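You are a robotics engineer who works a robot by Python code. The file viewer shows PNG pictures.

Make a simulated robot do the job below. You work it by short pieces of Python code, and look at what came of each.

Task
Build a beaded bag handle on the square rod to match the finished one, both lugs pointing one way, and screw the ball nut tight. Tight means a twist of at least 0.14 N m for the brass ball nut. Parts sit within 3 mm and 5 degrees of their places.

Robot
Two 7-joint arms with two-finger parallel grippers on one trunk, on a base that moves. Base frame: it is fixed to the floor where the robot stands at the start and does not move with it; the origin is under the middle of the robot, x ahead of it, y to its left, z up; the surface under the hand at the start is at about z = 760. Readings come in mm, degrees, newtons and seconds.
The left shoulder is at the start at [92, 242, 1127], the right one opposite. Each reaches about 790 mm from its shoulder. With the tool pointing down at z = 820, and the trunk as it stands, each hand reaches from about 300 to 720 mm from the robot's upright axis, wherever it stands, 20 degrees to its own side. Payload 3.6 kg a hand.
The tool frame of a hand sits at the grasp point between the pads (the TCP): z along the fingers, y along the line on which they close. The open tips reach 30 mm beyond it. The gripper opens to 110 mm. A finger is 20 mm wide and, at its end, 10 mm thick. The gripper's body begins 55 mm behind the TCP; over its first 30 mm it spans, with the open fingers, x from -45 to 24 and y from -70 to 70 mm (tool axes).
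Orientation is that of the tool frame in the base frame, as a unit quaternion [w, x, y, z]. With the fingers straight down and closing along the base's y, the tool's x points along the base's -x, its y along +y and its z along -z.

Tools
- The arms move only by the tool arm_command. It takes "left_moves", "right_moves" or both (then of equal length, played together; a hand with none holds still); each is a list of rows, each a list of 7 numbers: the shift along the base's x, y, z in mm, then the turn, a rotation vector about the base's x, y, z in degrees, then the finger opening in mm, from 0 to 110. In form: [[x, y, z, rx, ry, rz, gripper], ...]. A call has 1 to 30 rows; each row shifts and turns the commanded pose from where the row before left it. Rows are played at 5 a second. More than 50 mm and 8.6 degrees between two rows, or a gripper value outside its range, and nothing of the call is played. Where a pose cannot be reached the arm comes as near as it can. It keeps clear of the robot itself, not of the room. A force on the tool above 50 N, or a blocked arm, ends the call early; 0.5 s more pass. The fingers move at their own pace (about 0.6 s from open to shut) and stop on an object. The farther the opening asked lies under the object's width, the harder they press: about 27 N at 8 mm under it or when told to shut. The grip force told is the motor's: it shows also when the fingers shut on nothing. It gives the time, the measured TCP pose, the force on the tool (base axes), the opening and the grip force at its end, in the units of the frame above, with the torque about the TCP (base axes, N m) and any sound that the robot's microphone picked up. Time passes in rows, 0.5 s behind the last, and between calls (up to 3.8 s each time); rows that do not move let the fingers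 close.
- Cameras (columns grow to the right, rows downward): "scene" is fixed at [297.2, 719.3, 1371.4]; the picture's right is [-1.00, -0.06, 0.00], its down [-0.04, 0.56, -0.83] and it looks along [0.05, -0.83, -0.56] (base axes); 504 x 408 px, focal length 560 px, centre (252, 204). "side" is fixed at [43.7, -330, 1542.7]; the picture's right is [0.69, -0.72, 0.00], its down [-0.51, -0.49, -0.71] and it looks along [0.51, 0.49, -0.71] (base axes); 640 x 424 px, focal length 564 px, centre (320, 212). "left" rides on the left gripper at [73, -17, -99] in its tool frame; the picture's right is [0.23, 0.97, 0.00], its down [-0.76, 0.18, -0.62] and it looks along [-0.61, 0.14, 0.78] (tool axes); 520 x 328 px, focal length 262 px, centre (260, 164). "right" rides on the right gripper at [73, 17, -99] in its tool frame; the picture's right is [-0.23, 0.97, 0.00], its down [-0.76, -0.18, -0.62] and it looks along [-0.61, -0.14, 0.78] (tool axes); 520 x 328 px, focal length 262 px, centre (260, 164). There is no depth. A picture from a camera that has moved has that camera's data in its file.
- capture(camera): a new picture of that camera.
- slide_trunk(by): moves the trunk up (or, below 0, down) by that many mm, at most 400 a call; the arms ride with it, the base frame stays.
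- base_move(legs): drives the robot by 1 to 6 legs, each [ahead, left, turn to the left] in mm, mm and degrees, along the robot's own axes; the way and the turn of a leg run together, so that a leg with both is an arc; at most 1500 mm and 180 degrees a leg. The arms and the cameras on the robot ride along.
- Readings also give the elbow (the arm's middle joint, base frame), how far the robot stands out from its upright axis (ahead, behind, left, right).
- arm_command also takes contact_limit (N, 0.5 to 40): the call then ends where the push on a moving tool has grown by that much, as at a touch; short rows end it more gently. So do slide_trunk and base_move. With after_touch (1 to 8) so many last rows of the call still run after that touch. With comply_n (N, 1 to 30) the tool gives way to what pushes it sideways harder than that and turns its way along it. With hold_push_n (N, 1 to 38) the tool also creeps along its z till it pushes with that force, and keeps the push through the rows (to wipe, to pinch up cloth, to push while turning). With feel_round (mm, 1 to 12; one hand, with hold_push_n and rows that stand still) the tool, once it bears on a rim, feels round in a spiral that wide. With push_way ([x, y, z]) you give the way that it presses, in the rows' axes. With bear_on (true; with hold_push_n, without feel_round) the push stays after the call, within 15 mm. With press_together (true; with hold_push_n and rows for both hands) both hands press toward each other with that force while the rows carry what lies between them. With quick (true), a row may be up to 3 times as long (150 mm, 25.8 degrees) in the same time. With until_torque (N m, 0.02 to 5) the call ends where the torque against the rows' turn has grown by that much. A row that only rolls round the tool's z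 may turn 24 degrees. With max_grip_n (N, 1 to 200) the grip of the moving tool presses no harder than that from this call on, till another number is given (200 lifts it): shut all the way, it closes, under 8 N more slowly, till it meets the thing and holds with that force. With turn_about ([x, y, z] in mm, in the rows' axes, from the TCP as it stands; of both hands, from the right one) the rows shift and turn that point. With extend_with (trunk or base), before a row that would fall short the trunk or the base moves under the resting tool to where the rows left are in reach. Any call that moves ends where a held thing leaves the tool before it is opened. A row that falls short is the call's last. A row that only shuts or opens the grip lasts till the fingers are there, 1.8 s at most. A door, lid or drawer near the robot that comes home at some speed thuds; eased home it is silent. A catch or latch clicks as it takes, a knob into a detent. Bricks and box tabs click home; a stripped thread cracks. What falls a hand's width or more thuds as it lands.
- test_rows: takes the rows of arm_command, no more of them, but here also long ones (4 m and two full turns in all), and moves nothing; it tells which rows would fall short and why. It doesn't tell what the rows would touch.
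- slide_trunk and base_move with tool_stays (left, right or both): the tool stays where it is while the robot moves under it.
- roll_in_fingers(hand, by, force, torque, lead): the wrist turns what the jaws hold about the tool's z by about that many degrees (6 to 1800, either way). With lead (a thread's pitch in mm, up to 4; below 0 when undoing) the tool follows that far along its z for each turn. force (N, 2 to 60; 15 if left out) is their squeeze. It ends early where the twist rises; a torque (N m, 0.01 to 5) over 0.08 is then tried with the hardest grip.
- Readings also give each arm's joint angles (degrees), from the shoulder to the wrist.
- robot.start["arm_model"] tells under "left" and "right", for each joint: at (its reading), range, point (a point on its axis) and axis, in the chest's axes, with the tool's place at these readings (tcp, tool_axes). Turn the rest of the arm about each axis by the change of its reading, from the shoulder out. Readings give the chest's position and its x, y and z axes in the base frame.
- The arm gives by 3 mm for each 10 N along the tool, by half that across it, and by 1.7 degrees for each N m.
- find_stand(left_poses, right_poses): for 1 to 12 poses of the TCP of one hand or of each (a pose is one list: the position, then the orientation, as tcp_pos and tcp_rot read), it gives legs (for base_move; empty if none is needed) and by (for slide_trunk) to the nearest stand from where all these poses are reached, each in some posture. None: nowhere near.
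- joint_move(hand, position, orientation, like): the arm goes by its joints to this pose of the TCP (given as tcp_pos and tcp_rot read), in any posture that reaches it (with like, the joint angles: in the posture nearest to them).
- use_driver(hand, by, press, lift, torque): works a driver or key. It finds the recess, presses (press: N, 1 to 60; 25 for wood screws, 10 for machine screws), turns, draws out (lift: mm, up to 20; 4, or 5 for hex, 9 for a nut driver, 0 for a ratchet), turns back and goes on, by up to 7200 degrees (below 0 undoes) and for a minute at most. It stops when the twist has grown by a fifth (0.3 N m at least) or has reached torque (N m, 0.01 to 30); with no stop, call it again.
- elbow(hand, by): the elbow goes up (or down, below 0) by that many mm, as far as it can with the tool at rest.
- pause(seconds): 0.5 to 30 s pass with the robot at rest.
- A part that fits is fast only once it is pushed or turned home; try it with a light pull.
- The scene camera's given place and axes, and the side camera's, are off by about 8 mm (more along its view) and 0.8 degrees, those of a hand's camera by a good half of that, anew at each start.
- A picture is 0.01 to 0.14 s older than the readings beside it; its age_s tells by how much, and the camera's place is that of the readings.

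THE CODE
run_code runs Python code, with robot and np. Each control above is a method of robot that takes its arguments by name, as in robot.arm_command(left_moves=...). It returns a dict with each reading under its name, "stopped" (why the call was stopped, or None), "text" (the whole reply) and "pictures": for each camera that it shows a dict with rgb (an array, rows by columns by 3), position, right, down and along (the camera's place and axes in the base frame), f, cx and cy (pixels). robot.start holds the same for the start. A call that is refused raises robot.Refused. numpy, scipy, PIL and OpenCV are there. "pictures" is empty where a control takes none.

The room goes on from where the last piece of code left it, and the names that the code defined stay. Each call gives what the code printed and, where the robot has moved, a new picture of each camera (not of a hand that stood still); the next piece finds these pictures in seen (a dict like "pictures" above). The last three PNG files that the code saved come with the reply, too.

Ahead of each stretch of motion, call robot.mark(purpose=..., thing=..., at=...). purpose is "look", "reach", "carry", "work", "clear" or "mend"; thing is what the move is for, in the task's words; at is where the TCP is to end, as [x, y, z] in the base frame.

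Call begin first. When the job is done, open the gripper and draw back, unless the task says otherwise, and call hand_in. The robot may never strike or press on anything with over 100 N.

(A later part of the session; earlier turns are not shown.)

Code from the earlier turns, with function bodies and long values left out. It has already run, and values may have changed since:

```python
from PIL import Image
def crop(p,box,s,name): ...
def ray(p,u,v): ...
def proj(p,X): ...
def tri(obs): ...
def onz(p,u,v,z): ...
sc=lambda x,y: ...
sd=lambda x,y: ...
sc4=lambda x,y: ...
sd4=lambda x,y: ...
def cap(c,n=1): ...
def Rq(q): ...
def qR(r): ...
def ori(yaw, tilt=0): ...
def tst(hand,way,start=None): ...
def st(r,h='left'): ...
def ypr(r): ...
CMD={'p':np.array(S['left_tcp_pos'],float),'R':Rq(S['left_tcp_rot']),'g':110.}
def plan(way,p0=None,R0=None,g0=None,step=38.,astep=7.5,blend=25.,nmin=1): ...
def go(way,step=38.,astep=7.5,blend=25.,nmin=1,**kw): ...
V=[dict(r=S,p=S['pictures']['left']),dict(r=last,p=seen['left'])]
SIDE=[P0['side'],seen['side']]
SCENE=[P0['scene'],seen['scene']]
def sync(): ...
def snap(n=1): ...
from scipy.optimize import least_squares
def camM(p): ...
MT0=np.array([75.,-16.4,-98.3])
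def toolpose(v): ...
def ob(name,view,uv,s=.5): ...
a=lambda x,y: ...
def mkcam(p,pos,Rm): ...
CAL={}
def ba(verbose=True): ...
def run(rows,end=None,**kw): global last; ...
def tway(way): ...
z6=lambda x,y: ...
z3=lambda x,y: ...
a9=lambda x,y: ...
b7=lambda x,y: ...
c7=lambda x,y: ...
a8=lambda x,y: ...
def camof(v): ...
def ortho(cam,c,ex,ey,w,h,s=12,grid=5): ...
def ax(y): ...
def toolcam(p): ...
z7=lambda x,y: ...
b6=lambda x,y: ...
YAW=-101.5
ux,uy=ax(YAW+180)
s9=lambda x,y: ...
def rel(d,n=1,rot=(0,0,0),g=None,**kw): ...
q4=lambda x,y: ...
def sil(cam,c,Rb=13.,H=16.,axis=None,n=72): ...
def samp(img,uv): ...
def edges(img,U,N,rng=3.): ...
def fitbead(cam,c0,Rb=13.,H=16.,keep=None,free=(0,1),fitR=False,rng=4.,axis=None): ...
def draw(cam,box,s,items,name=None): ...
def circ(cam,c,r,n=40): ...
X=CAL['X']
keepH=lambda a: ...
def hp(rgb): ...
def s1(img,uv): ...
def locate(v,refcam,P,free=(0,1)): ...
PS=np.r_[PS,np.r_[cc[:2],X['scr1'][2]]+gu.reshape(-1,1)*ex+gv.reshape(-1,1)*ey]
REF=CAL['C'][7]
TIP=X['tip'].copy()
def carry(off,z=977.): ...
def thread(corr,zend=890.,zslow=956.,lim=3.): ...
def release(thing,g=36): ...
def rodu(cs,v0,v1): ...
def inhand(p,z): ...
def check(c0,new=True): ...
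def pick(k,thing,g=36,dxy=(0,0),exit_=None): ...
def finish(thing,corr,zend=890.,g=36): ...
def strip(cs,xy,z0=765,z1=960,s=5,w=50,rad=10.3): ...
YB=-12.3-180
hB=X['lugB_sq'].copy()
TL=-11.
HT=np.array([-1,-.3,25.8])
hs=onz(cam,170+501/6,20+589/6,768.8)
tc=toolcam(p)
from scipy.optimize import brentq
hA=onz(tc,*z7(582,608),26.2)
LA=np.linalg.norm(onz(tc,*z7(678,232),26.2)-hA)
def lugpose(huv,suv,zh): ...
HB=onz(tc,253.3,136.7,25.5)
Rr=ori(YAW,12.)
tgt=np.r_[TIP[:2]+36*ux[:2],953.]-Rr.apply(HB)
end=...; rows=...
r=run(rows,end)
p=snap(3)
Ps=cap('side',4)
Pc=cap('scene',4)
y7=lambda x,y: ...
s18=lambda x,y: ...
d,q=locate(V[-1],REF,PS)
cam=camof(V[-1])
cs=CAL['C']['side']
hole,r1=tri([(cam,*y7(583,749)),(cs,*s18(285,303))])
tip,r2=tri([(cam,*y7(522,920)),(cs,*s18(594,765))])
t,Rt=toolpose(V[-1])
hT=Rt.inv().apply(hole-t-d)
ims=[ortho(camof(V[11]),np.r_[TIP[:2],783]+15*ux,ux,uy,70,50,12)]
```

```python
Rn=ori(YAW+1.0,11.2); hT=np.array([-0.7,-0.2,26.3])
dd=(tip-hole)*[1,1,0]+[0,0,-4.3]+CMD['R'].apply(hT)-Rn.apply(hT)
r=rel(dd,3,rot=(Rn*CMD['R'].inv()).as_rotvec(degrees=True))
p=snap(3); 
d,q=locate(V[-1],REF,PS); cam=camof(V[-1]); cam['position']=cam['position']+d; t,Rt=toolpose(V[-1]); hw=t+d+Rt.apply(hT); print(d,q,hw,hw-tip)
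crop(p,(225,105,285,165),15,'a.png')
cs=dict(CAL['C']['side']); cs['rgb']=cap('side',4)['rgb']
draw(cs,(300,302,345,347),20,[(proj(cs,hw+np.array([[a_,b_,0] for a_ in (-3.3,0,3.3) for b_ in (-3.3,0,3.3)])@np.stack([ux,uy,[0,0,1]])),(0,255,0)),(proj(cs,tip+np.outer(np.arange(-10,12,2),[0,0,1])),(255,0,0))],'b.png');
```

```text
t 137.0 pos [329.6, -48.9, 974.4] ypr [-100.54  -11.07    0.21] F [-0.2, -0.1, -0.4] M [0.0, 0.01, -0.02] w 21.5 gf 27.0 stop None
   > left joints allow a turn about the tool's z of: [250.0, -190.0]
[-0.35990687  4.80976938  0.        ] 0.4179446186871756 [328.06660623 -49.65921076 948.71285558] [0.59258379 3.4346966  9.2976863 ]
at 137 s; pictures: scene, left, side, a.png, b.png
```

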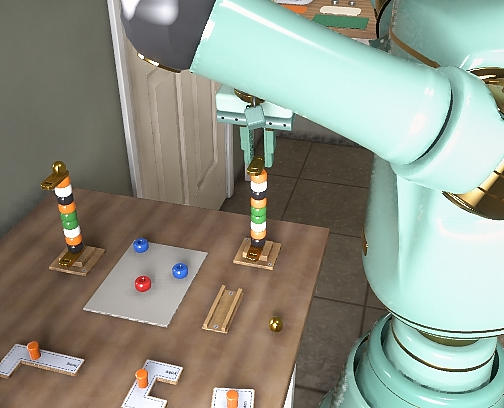

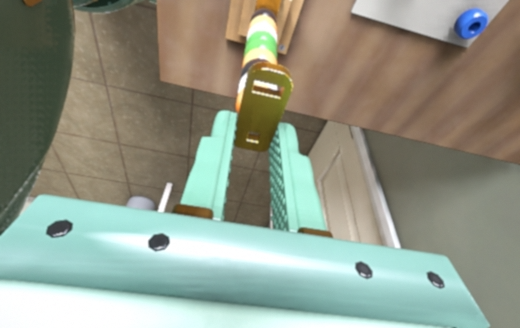

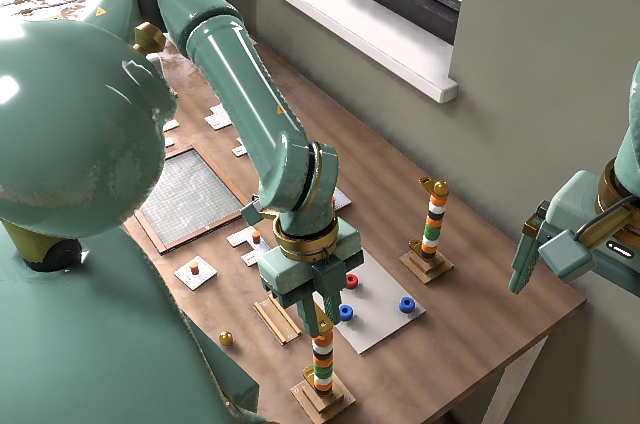

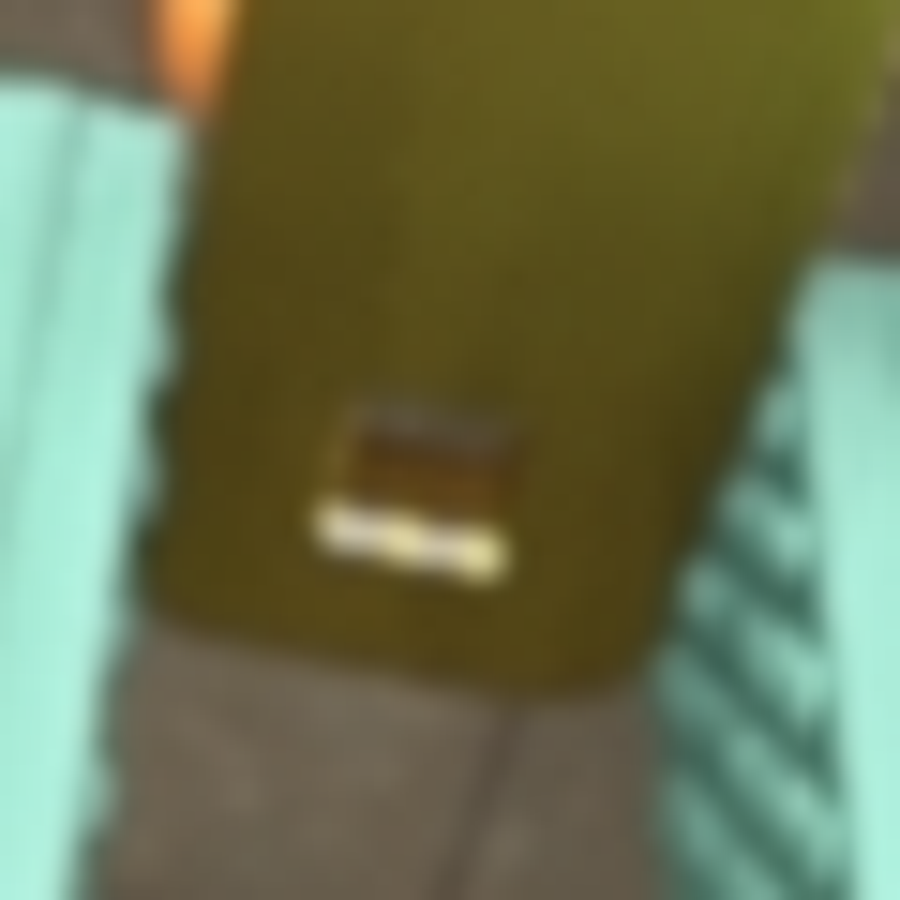

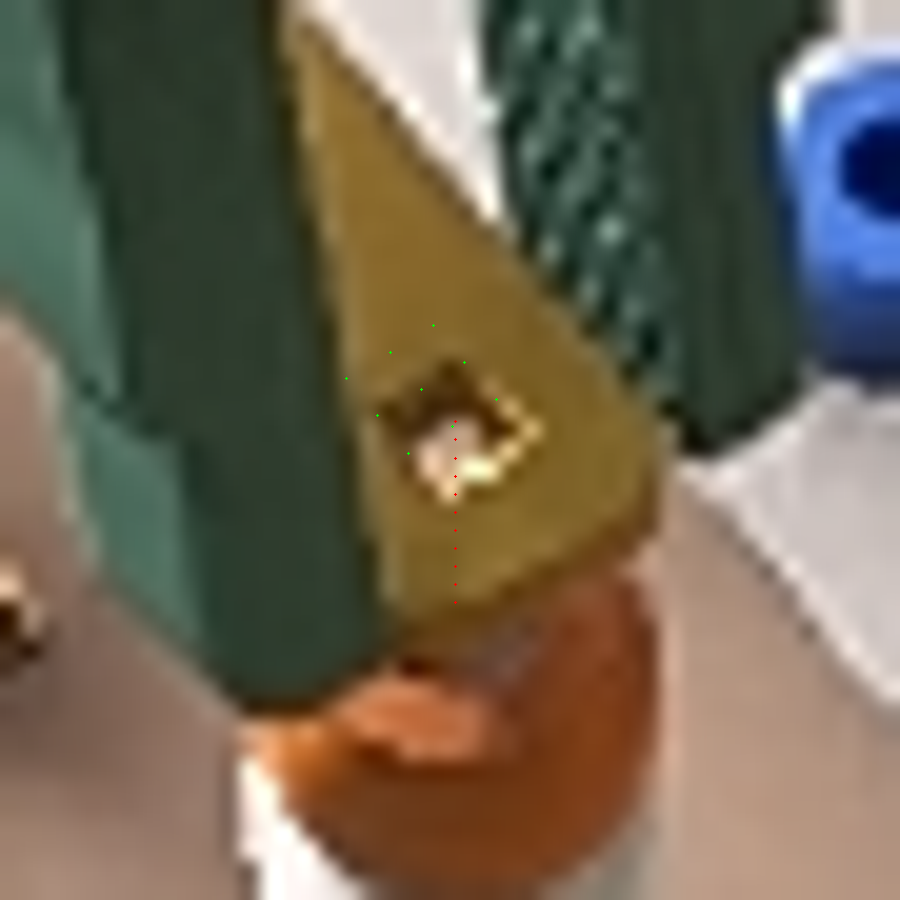

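```python
d0,q=locate(V[-2],REF,PS); ref=camof(V[-2]); ref['position']=ref['position']+d0
cur=camof(V[-1])
def region(cam,box,z,step=1):
    return np.array([onz(cam,u,v,z) for u in np.arange(box[0],box[2],step) for v in np.arange(box[1],box[3],step)])
PM=np.r_[region(cur,(345,3,450,48),762.),region(cur,(222,3,236,46),765.),region(cur,(152,3,166,85),760.),region(cur,(165,76,200,92),760.),region(cur,(330,108,500,160),760.,2)]
for fr in ((0,1),(0,1,2)):
    d,q=locate(V[-1],ref,PM,free=fr); t,Rt=toolpose(V[-1]); hw=t+d+Rt.apply(hT)
    t0,R0=toolpose(V[-2]); h0=t0+d0+R0.apply(hT)
    print(d.round(2),round(q,3),'hole moved',(hw-h0).round(2),'wanted',(tip-hole).round(2),'side px',((proj(cs,hole+hw-h0)-[300,302])*20).round(0))
```

```text
[-1.21  0.67  0.  ] 0.944 hole moved [ -6.83 -36.89  -3.2 ] wanted [ -6.95 -35.98 -12.37] side px [468. 436.]
[-1.21  0.67  0.  ] 0.944 hole moved [ -6.83 -36.89  -3.2 ] wanted [ -6.95 -35.98 -12.37] side px [468. 436.]
at 137 s; pictures: none, as the robot has not moved
```

```python
rows=[[0,0.2,-2,0,0,0,0]]+[[0,0,-2,0,0,0,0]]*3+[[0,0,-1.5,0,0,0,0]]*7
r=run(rows,contact_limit=2.5)
p=snap(3); crop(p,(225,105,285,165),15,'a.png')
crop(cap('side',4),(300,305,345,350),20,'b.png'); crop(cap('scene',4),(230,140,290,200),15,'c.png')
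t,Rt=toolpose(V[-1]); print('lug top at',t+Rt.apply(hT))
```

```text
t 139.7 pos [329.4, -48.6, 959.0] ypr [-100.54  -11.07    0.21] F [0.2, 0.6, -0.9] M [0.01, 0.0, 0.02] w 21.5 gf 27.0 stop stopped in row 11 (left hand): the force on the tool changed by as much as was asked; the commanded pose now lies on the row's line, as far along as the tool got
   > left joints allow a turn about the tool's z of: [240.0, -190.0]
   > stopped in row 11 (left hand): the force on the tool changed by as much as was asked; the commanded pose now lies on the row's line, as far along as the tool got
lug top at [328.2415558  -54.16727395 933.31180295]
at 140 s; pictures: scene, left, side, a.png, b.png, c.png
```

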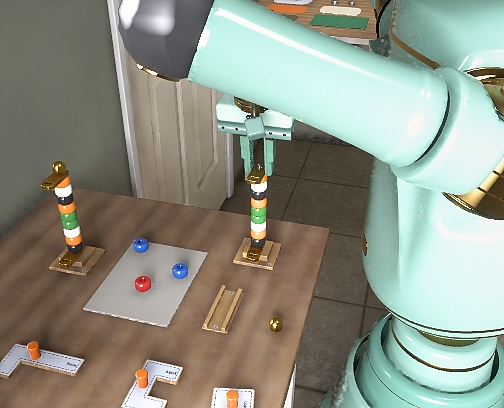

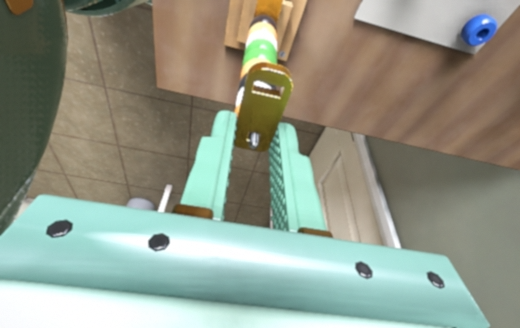

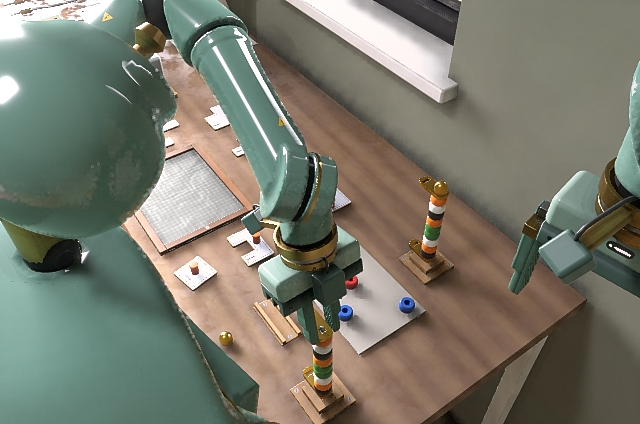

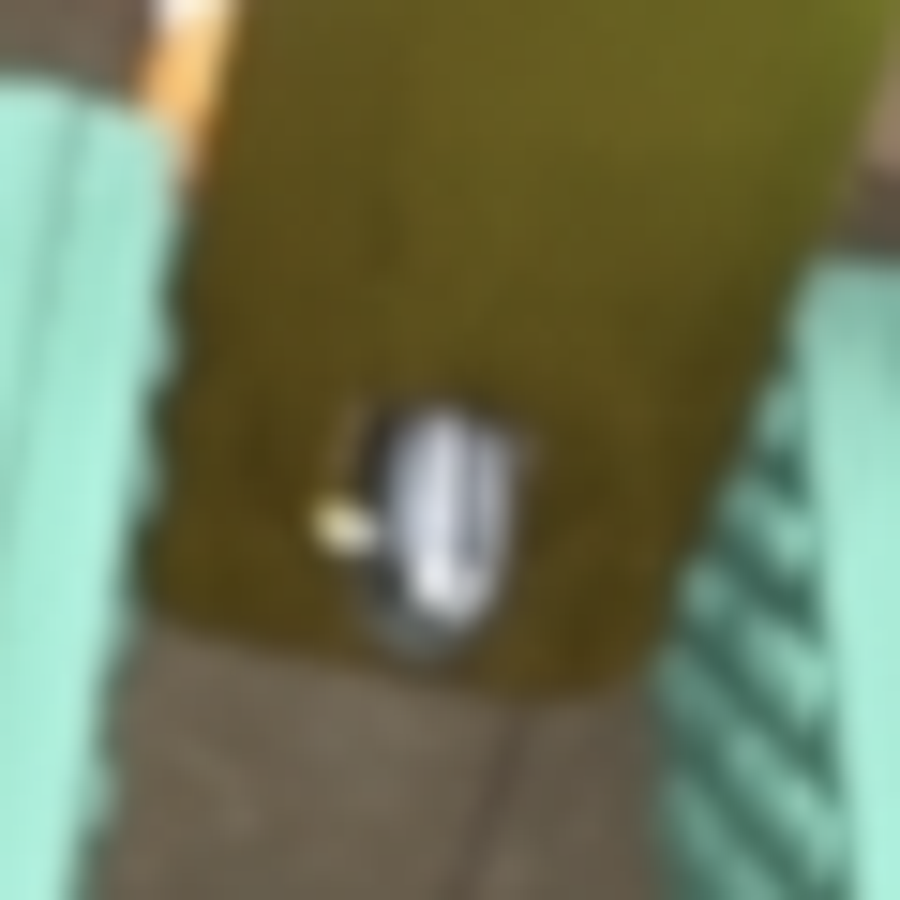

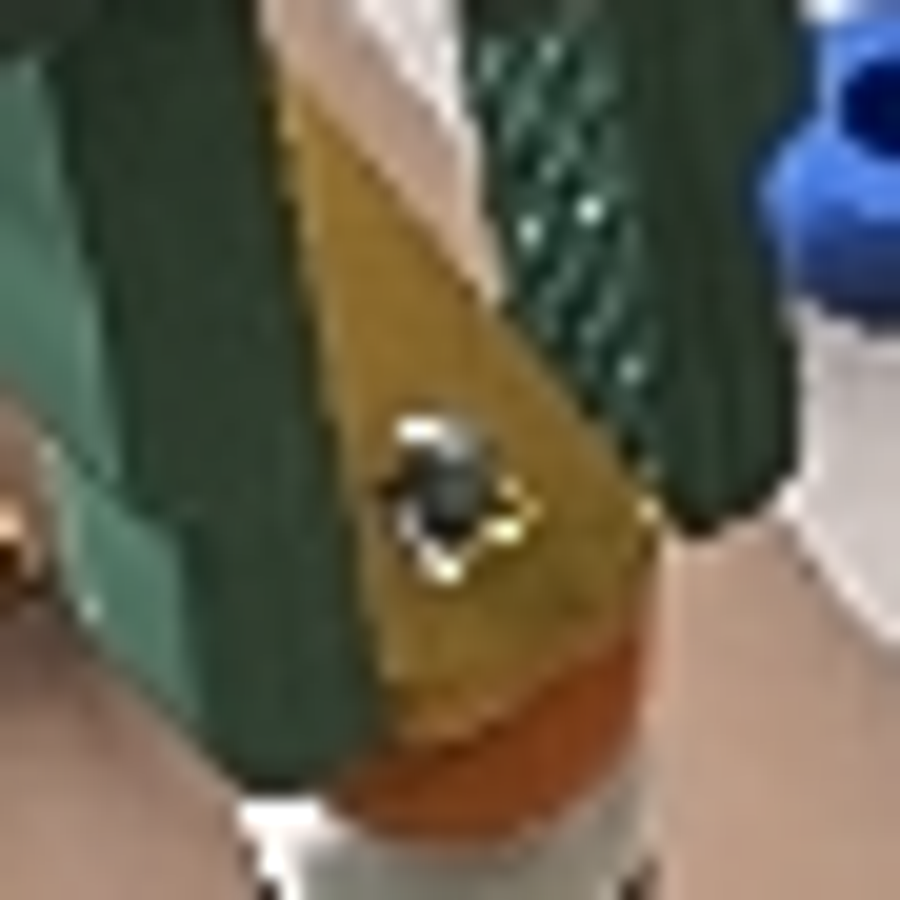

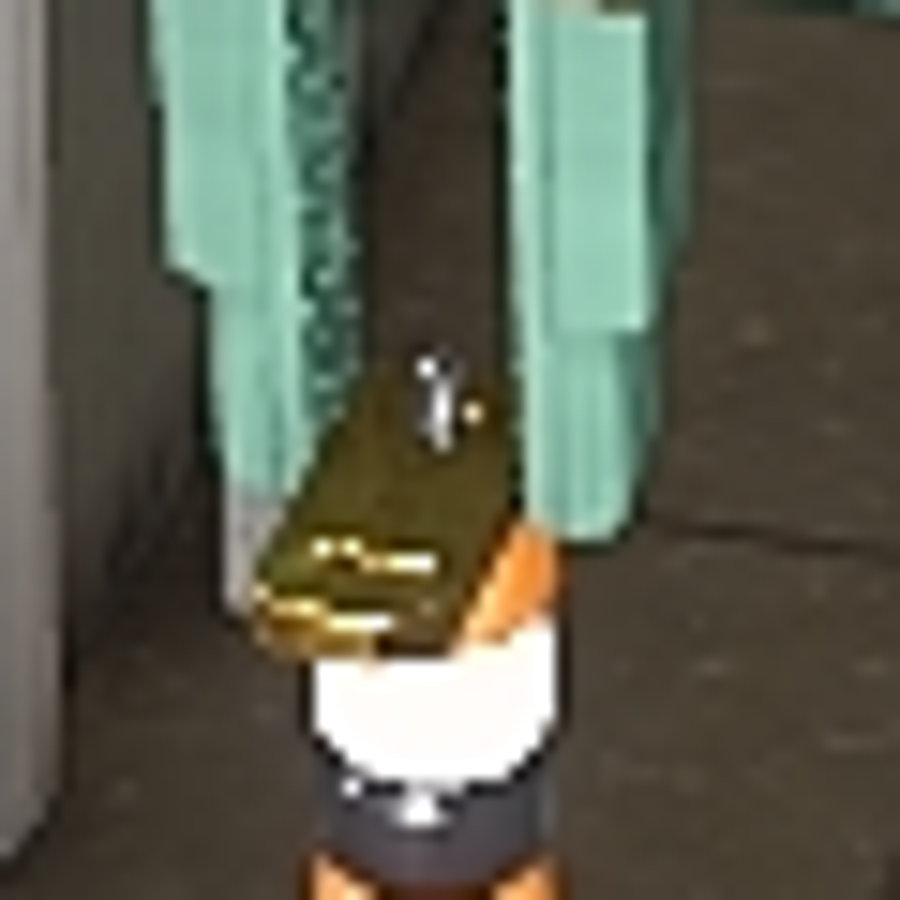

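```python
robot.mark(purpose='clear',thing='second lug',at=[332,-35,995])
r=run([[0,0,0,0,0,0,34],[0,0,0,0,0,0,34]],(CMD['p'],CMD['R'],34))
p=snap(3); crop(p,(200,40,320,180),7,'a.png')
crop(cap('side',4),(300,305,345,350),20,'b.png'); crop(cap('scene',4),(230,140,290,200),15,'c.png')
```

```text
t 140.4 pos [331.2, -47.3, 958.2] ypr [-100.54  -11.07    0.21] F [-0.5, 0.6, -0.3] M [0.02, 0.02, -0.01] w 34.1 gf 0.1 stop None
   > left joints allow a turn about the tool's z of: [240.0, -190.0]
at 140 s; pictures: scene, left, side, a.png, b.png, c.png
```

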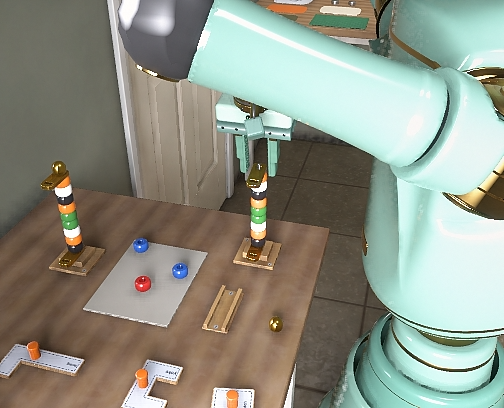

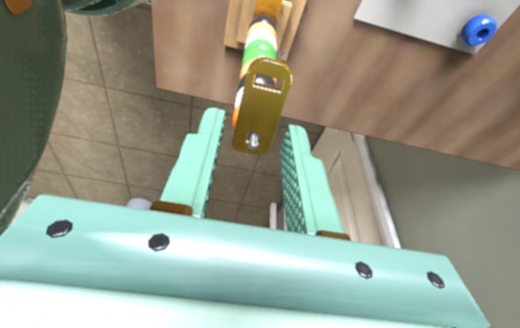

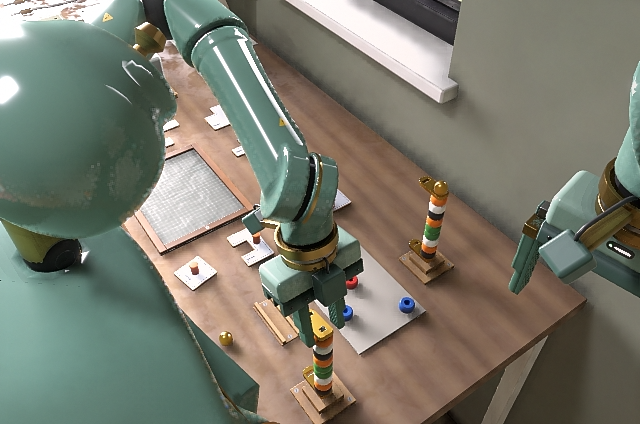

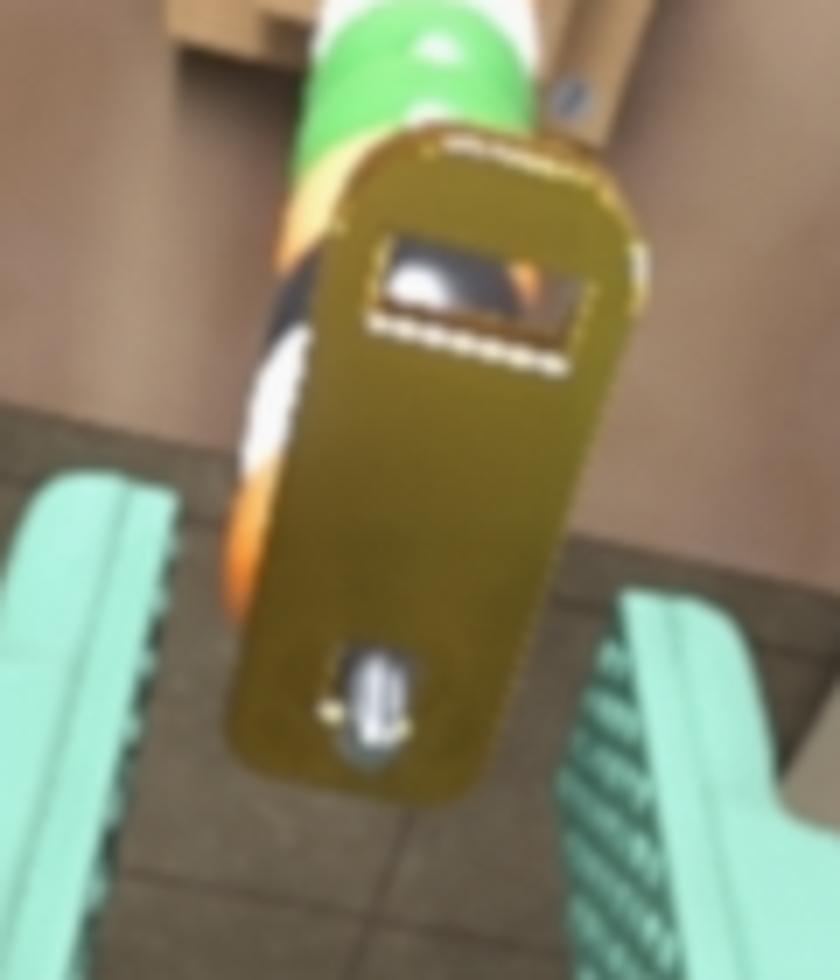

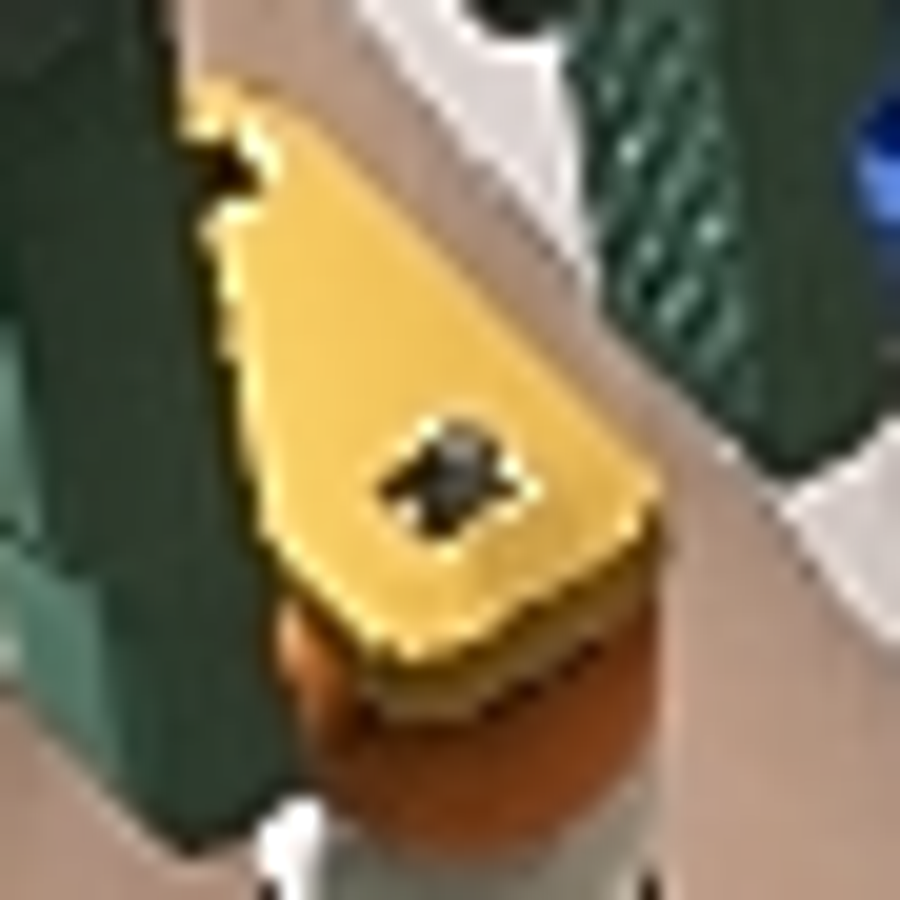

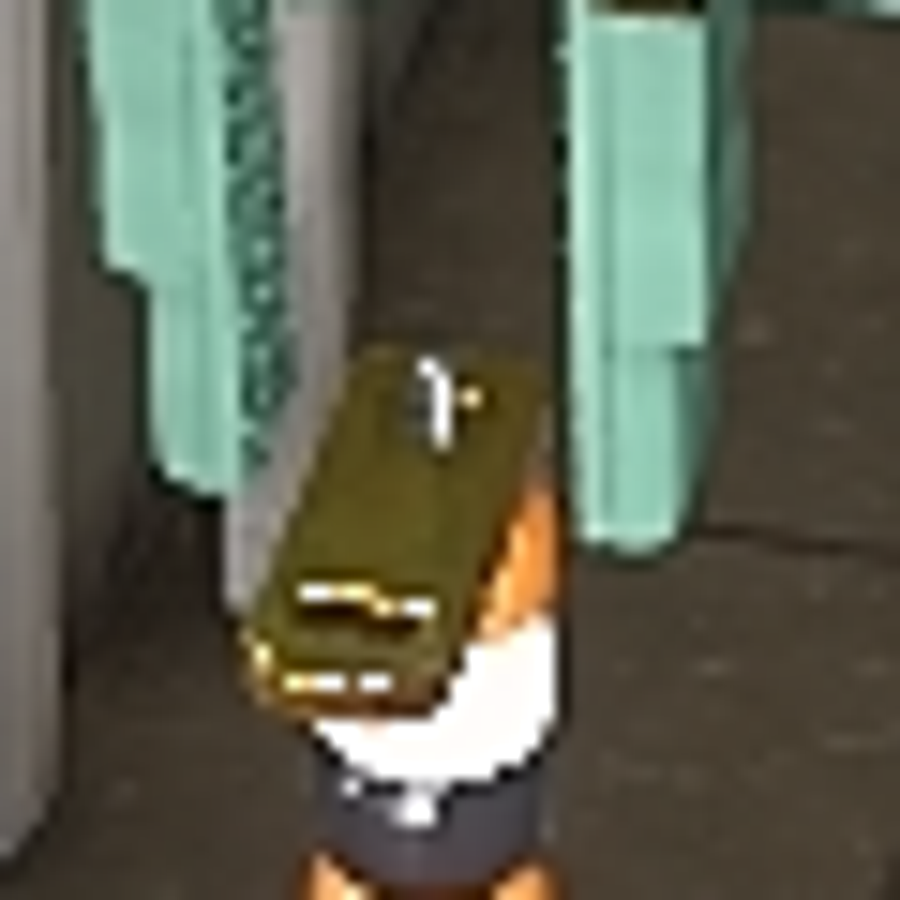

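```python
w7=lambda x,y:(200+x/7,40+y/7)
cam=camof(V[-1]); d,q=locate(V[-1],ref,PM); cam['position']=cam['position']+d; print(d,q)
hh=tri([(cam,*w7(373,688)),(CAL['C']['side'],300+450/20,305+485/20)]); ss=tri([(cam,*w7(478,305)),(CAL['C']['scene'],230+366/15,140+612/15)])
print(hh,ss); dv=ss[0]-hh[0]; print(np.degrees(np.arctan2(dv[1],dv[0])),np.degrees(np.arcsin(dv[2]/np.linalg.norm(dv))))
def sil2(cam,c,Rb,zf,n=72):
    th=np.linspace(0,2*np.pi,120,endpoint=False); hs=np.linspace(max(zf-c[2],-Rb),Rb,60); rr=np.sqrt(np.maximum(Rb**2-hs**2,0))
    P=np.stack([rr[:,None]*np.cos(th),rr[:,None]*np.sin(th),hs[:,None]+0*th],-1).reshape(-1,3)
    uv=proj(cam,P+c); a=np.linspace(0,2*np.pi,n,endpoint=False); N=np.stack([np.cos(a),np.sin(a)],1)
    return uv[np.argmax(uv@N.T,0)],N,np.degrees(a)
cams=[CAL['C'][k] for k in (2,3,4,5,'side','scene')]
x=np.r_[X['ball'],10.3]
for it in range(3):
    EE=[]
    for cm in cams:
        U,N,a=sil2(cm,x[:3],x[3],760); E,g=edges(cm['rgb'].astype(float),U,N,2.); EE.append((E,g>12))
    s=least_squares(lambda x:np.concatenate([(((sil2(cm,x[:3],x[3],760)[0]-E)*N).sum(1))[m] for cm,(E,m) in zip(cams,EE)]),x,loss='cauchy',f_scale=.4); x=s.x
print(x,np.median(np.abs(s.fun))); NUT=x.copy()
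ims=[]
for cm in cams:
    u=proj(cm,x[:3]); hw_=30 if cm['f']<300 else 15; b0=(int(u[0])-hw_,int(u[1])-hw_); ims.append(draw(cm,(*b0,b0[0]+2*hw_,b0[1]+2*hw_),450/2/hw_,[(sil2(cm,x[:3],x[3],760)[0],(255,0,0))]))
Image.fromarray(np.vstack([np.hstack(ims[:3]),np.hstack(ims[3:])])).save('a.png')
```

```text
[-2.72697863 -0.73313899  0.        ] 0.9428465002850778
(array([327.59536377, -52.35984618, 934.81436095]), [array([0.2, 0.1]), array([-0.1,  0.1])]) (array([333.64252943, -23.25744857, 926.20436754]), [array([-0.2,  0. ]), array([-0.1,  0. ])])
78.26159070604491 -16.15442253198423
[291.58005478 121.35246348 766.00267153  10.56843445] 0.43846251178675266
at 140 s; pictures: a.png
```

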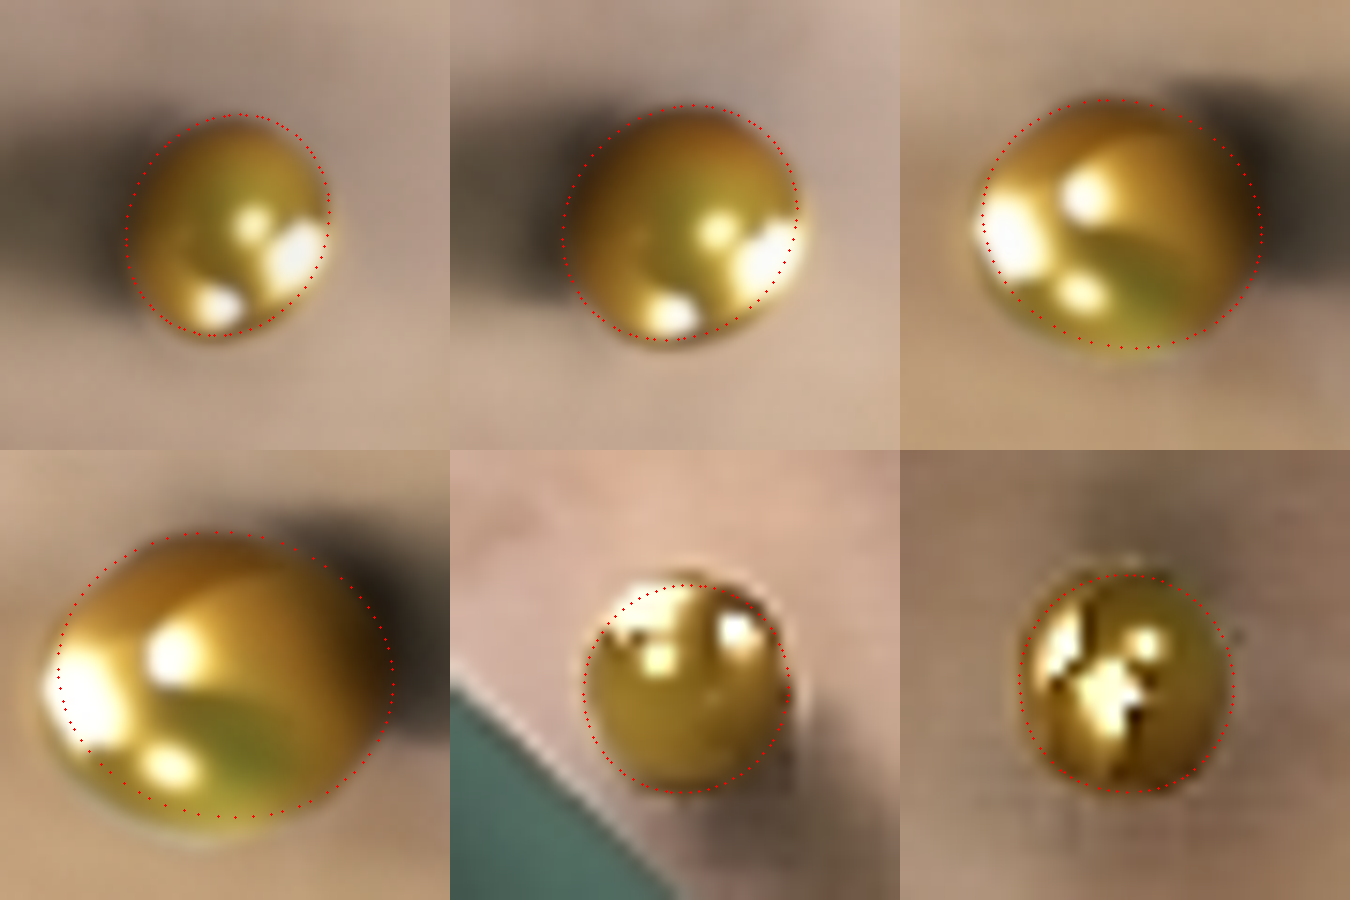

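```python
NZ=792.5; nb=NUT[:2]+[0,0.3]
robot.mark(purpose='reach',thing='ball nut',at=[float(nb[0]),float(nb[1]),NZ])
CMD['p']=np.array([330.2,-48.0,958.6]); CMD['R']=Rn
rows,end=plan([(CMD['p']+[0.8,4,26],Rn,34),((325,25,975),ori(YAW,6),34),(np.r_[nb+[2,-8],850],ori(YAW),34),(np.r_[nb,816],ori(YAW),34)],step=34,blend=10)
t=robot.test_rows(left_moves=rows)['text']; print(len(rows),t); assert t.startswith('every')
r=run(rows,end); print(r['left_joint angles'])
p=snap(3); cam=camof(V[-1])
draw(cam,(205,70,305,170),10,[(sil2(cam,NUT[:3],NUT[3],760)[0],(255,0,0))],'a.png')
crop(cap('side',3),(290,300,350,360),15,'b.png')
```

```text
10 every row is in reach
t 143.0 pos [289.8, 121.4, 815.4] ypr [-1.0145e+02  1.6000e-01 -2.0000e-02] F [-0.5, -0.4, -0.2] M [0.01, -0.03, 0.01] w 34.1 gf 0.2 stop None
   > left joints allow a turn about the tool's z of: [210.0, -130.0]
[111.2, 23.7, -130.5, 139.7, 85.9, -70.9, 37.2]
at 143 s; pictures: scene, left, side, a.png, b.png
```

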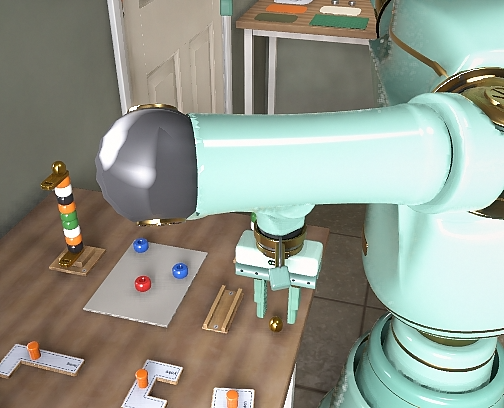

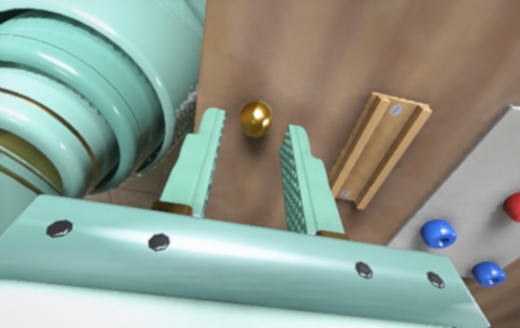

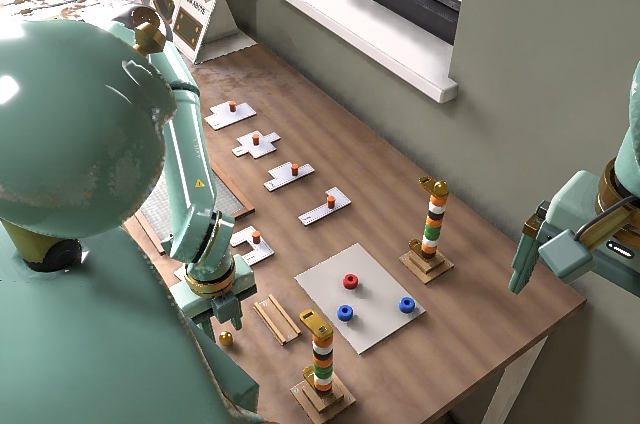

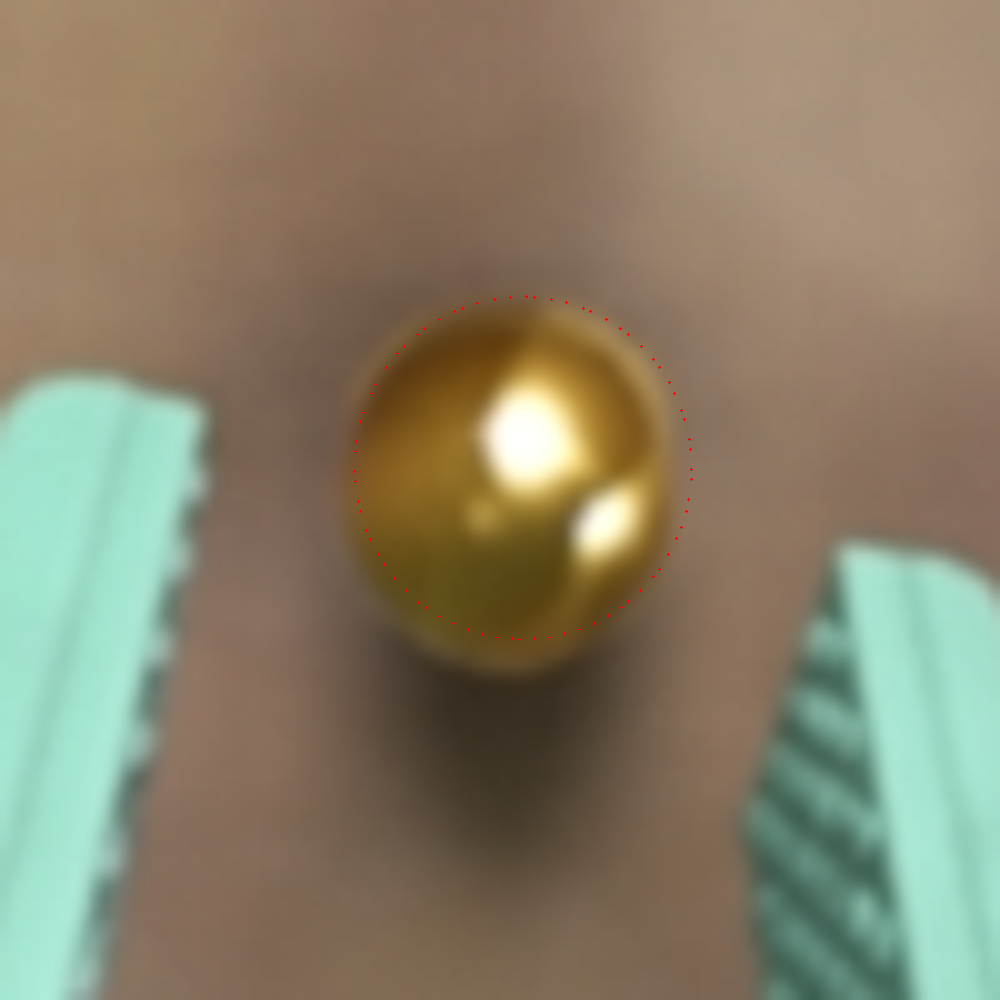

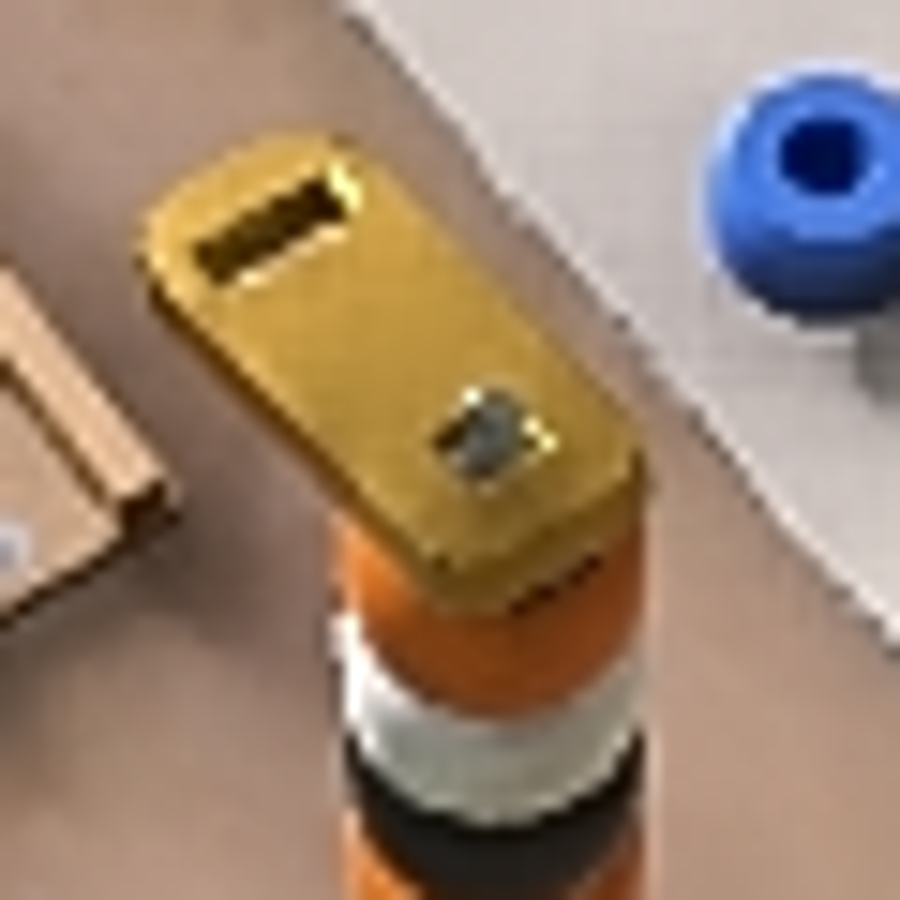

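```python
def nutP(sh):
    Rb,hc,r0,ht=sh
    th=np.linspace(0,2*np.pi,120,endpoint=False); ph=np.linspace(0,np.pi/2,30); f=np.linspace(0,1,10)
    hs=np.r_[hc*f,hc+ht*np.sin(ph)]; rr=np.r_[Rb-(Rb-r0)*(1-f)**2,Rb*np.cos(ph)]
    return np.stack([rr[:,None]*np.cos(th),rr[:,None]*np.sin(th),hs[:,None]+0*th],-1).reshape(-1,3)
def sil3(cam,c,sh,n=60,flip=False):
    P=nutP(sh)*([1,1,-1] if flip else 1); uv=proj(cam,P+c); a=np.linspace(0,2*np.pi,n,endpoint=False); N=np.stack([np.cos(a),np.sin(a)],1)
    return uv[np.argmax(uv@N.T,0)],N,np.degrees(a)
def chroma(rgb):
    f=rgb.astype(float)+8; k=(1-f[...,2]/(.5*(f[...,0]+f[...,1])))*200; return np.stack([k,.3*f.mean(2),0*k],-1)
cams=[cam]+[CAL['C'][k] for k in (2,3,4,5)]+[dict(CAL['C']['side'],rgb=Ps['rgb']),dict(CAL['C']['scene'],rgb=Pc['rgb'])]
cams[5]['rgb']=SIDE[2]['rgb']; cams[6]['rgb']=SCENE[2]['rgb']
x=np.r_[10.4,8.,8.5,10.5,np.tile([291.4,121.3],len(cams))]; x[4:6]+=[-0.9,-0.3]
for it in range(3):
    EE=[]
    for j,cm in enumerate(cams):
        U,N,a=sil3(cm,np.r_[x[4+2*j:6+2*j],760],x[:4]); E,g=edges(chroma(cm['rgb']),U,N,2.); EE.append((E,g>8))
    def f(x):
        o=[(((sil3(cm,np.r_[x[4+2*j:6+2*j],760],x[:4])[0]-E)*N).sum(1))[m] for j,(cm,(E,m)) in enumerate(zip(cams,EE))]
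        xy=x[4:].reshape(-1,2); return np.concatenate(o+[((xy-xy[1:].mean(0))*1.).ravel()])
    s=least_squares(f,x,loss='cauchy',f_scale=.5); x=s.x
print(x[:4].round(2),x[4:].reshape(-1,2).round(2),np.median(np.abs(s.fun))); SH=x[:4].copy()
ims=[]
for j in (0,2,3,4,5,6):
    cm=cams[j]; c_=np.r_[x[4+2*j:6+2*j],760]; u=proj(cm,c_+[0,0,8]); hw_=30 if cm['f']<300 else 15; b0=(int(u[0])-hw_,int(u[1])-hw_); ims.append(draw(cm,(*b0,b0[0]+2*hw_,b0[1]+2*hw_),450/2/hw_,[(sil3(cm,c_,SH)[0],(255,0,0))]))
Image.fromarray(np.vstack([np.hstack(ims[:3]),np.hstack(ims[3:])])).save('a.png')
NXY=x[4:6].copy(); print('nut - tcp',NXY-toolpose(V[-1])[0][:2],CMD['p'])
```

```text
[10.12  6.99  9.   11.25] [[290.62 120.41]
 [291.98 121.27]
 [291.94 121.64]
 [291.52 121.39]
 [291.15 121.72]
 [291.74 121.08]
 [291.57 121.75]] 0.2059634131137859
nut - tcp [ 0.81638708 -0.98828844] [291.58005478 121.65246348 816.        ]
at 143 s; pictures: a.png
```

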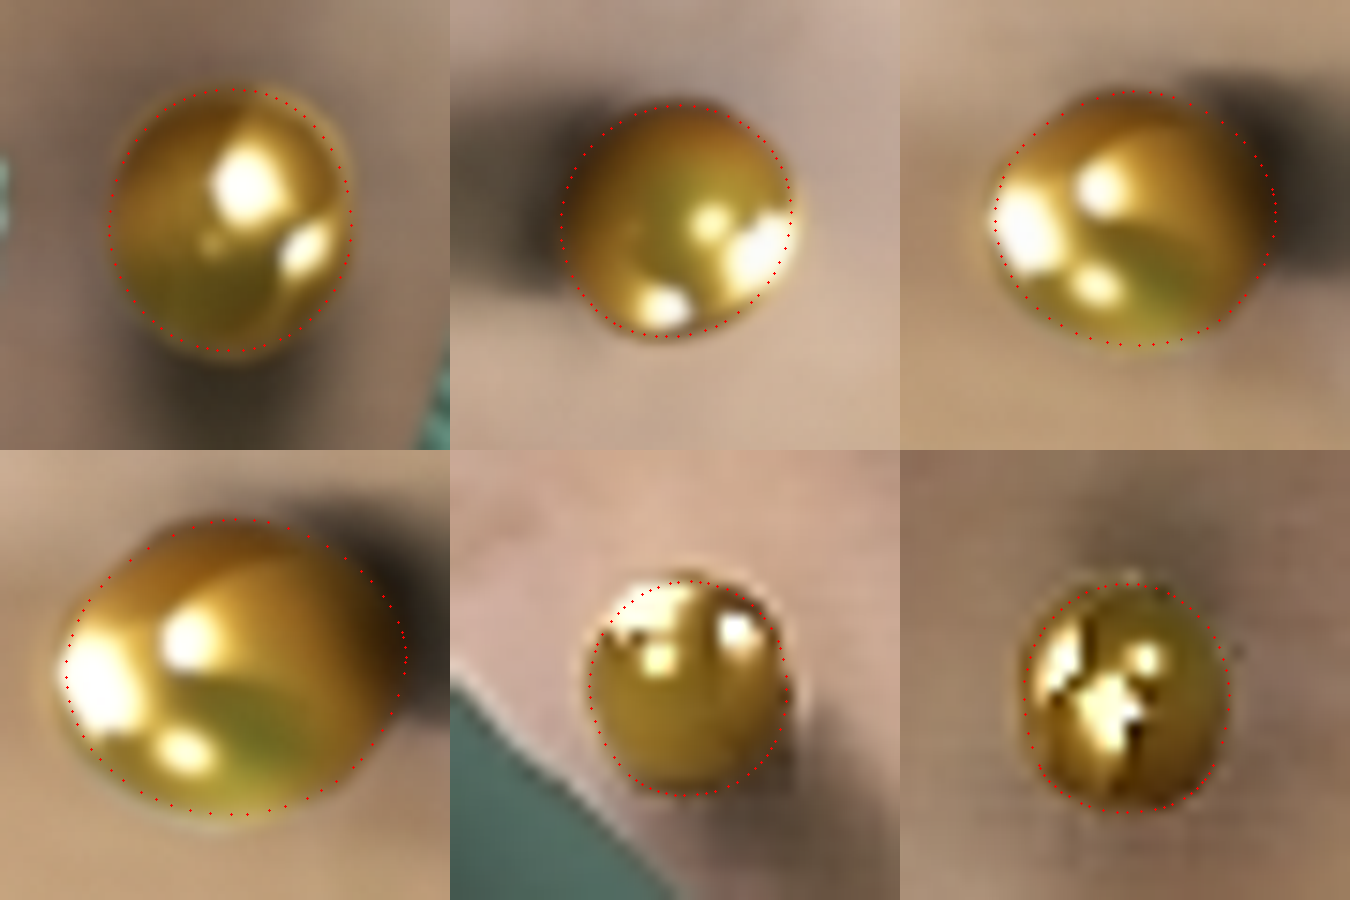

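```python
print(V[-1]['p']['position']-toolpose(V[-1])[1].apply(MT0))
d=np.array([1.0,-1.3,-23.3])
rows=[[*map(float,d*a),0,0,0,34] for a in (.4,.35,.25)]+[[0,0,0,0,0,0,34],[0,0,0,0,0,0,0],[0,0,0,0,0,0,0]]
r=run(rows,(CMD['p']+d,CMD['R'],0))
p=snap(3); tc=toolcam(p)
def nutin(p,zb):
    tc=toolcam(p); c=np.array([0,-.3,zb]); img=chroma(p['rgb'])
    for it in range(3):
        U,N,a=sil3(tc,c,SH,flip=True); E,g=edges(img,U,N,2.5); m=keepH(a)&(g>6)
        s=least_squares(lambda x:((sil3(tc,np.r_[x[0],c[1:]],SH,flip=True)[0]-E)*N).sum(1)[m]+x[1],[c[0],0.],loss='cauchy',f_scale=.5); c[0]=s.x[0]
    return c,s.x[1]
print(V[-1]['p']['position']-toolpose(V[-1])[1].apply(MT0))
c,e=nutin(p,32.3); print(c,e)
draw(tc,(210,90,300,180),11,[(sil3(tc,c,SH,flip=True)[0],(255,0,0))],'a.png');
```

```text
[287.58913553 120.86223792 815.38994355]
t 144.6 pos [292.4, 119.7, 791.6] ypr [-101.61    0.31   -0.19] F [-0.6, 0.7, 0.2] M [0.02, 0.01, -0.02] w 19.5 gf 27.2 stop None
   > left joints allow a turn about the tool's z of: [210.0, -130.0]
[289.40897514 119.35674182 792.66910076]
[ 0.39564382 -0.3        32.3       ] 0.0288267049319892
at 145 s; pictures: scene, left, side, a.png
```

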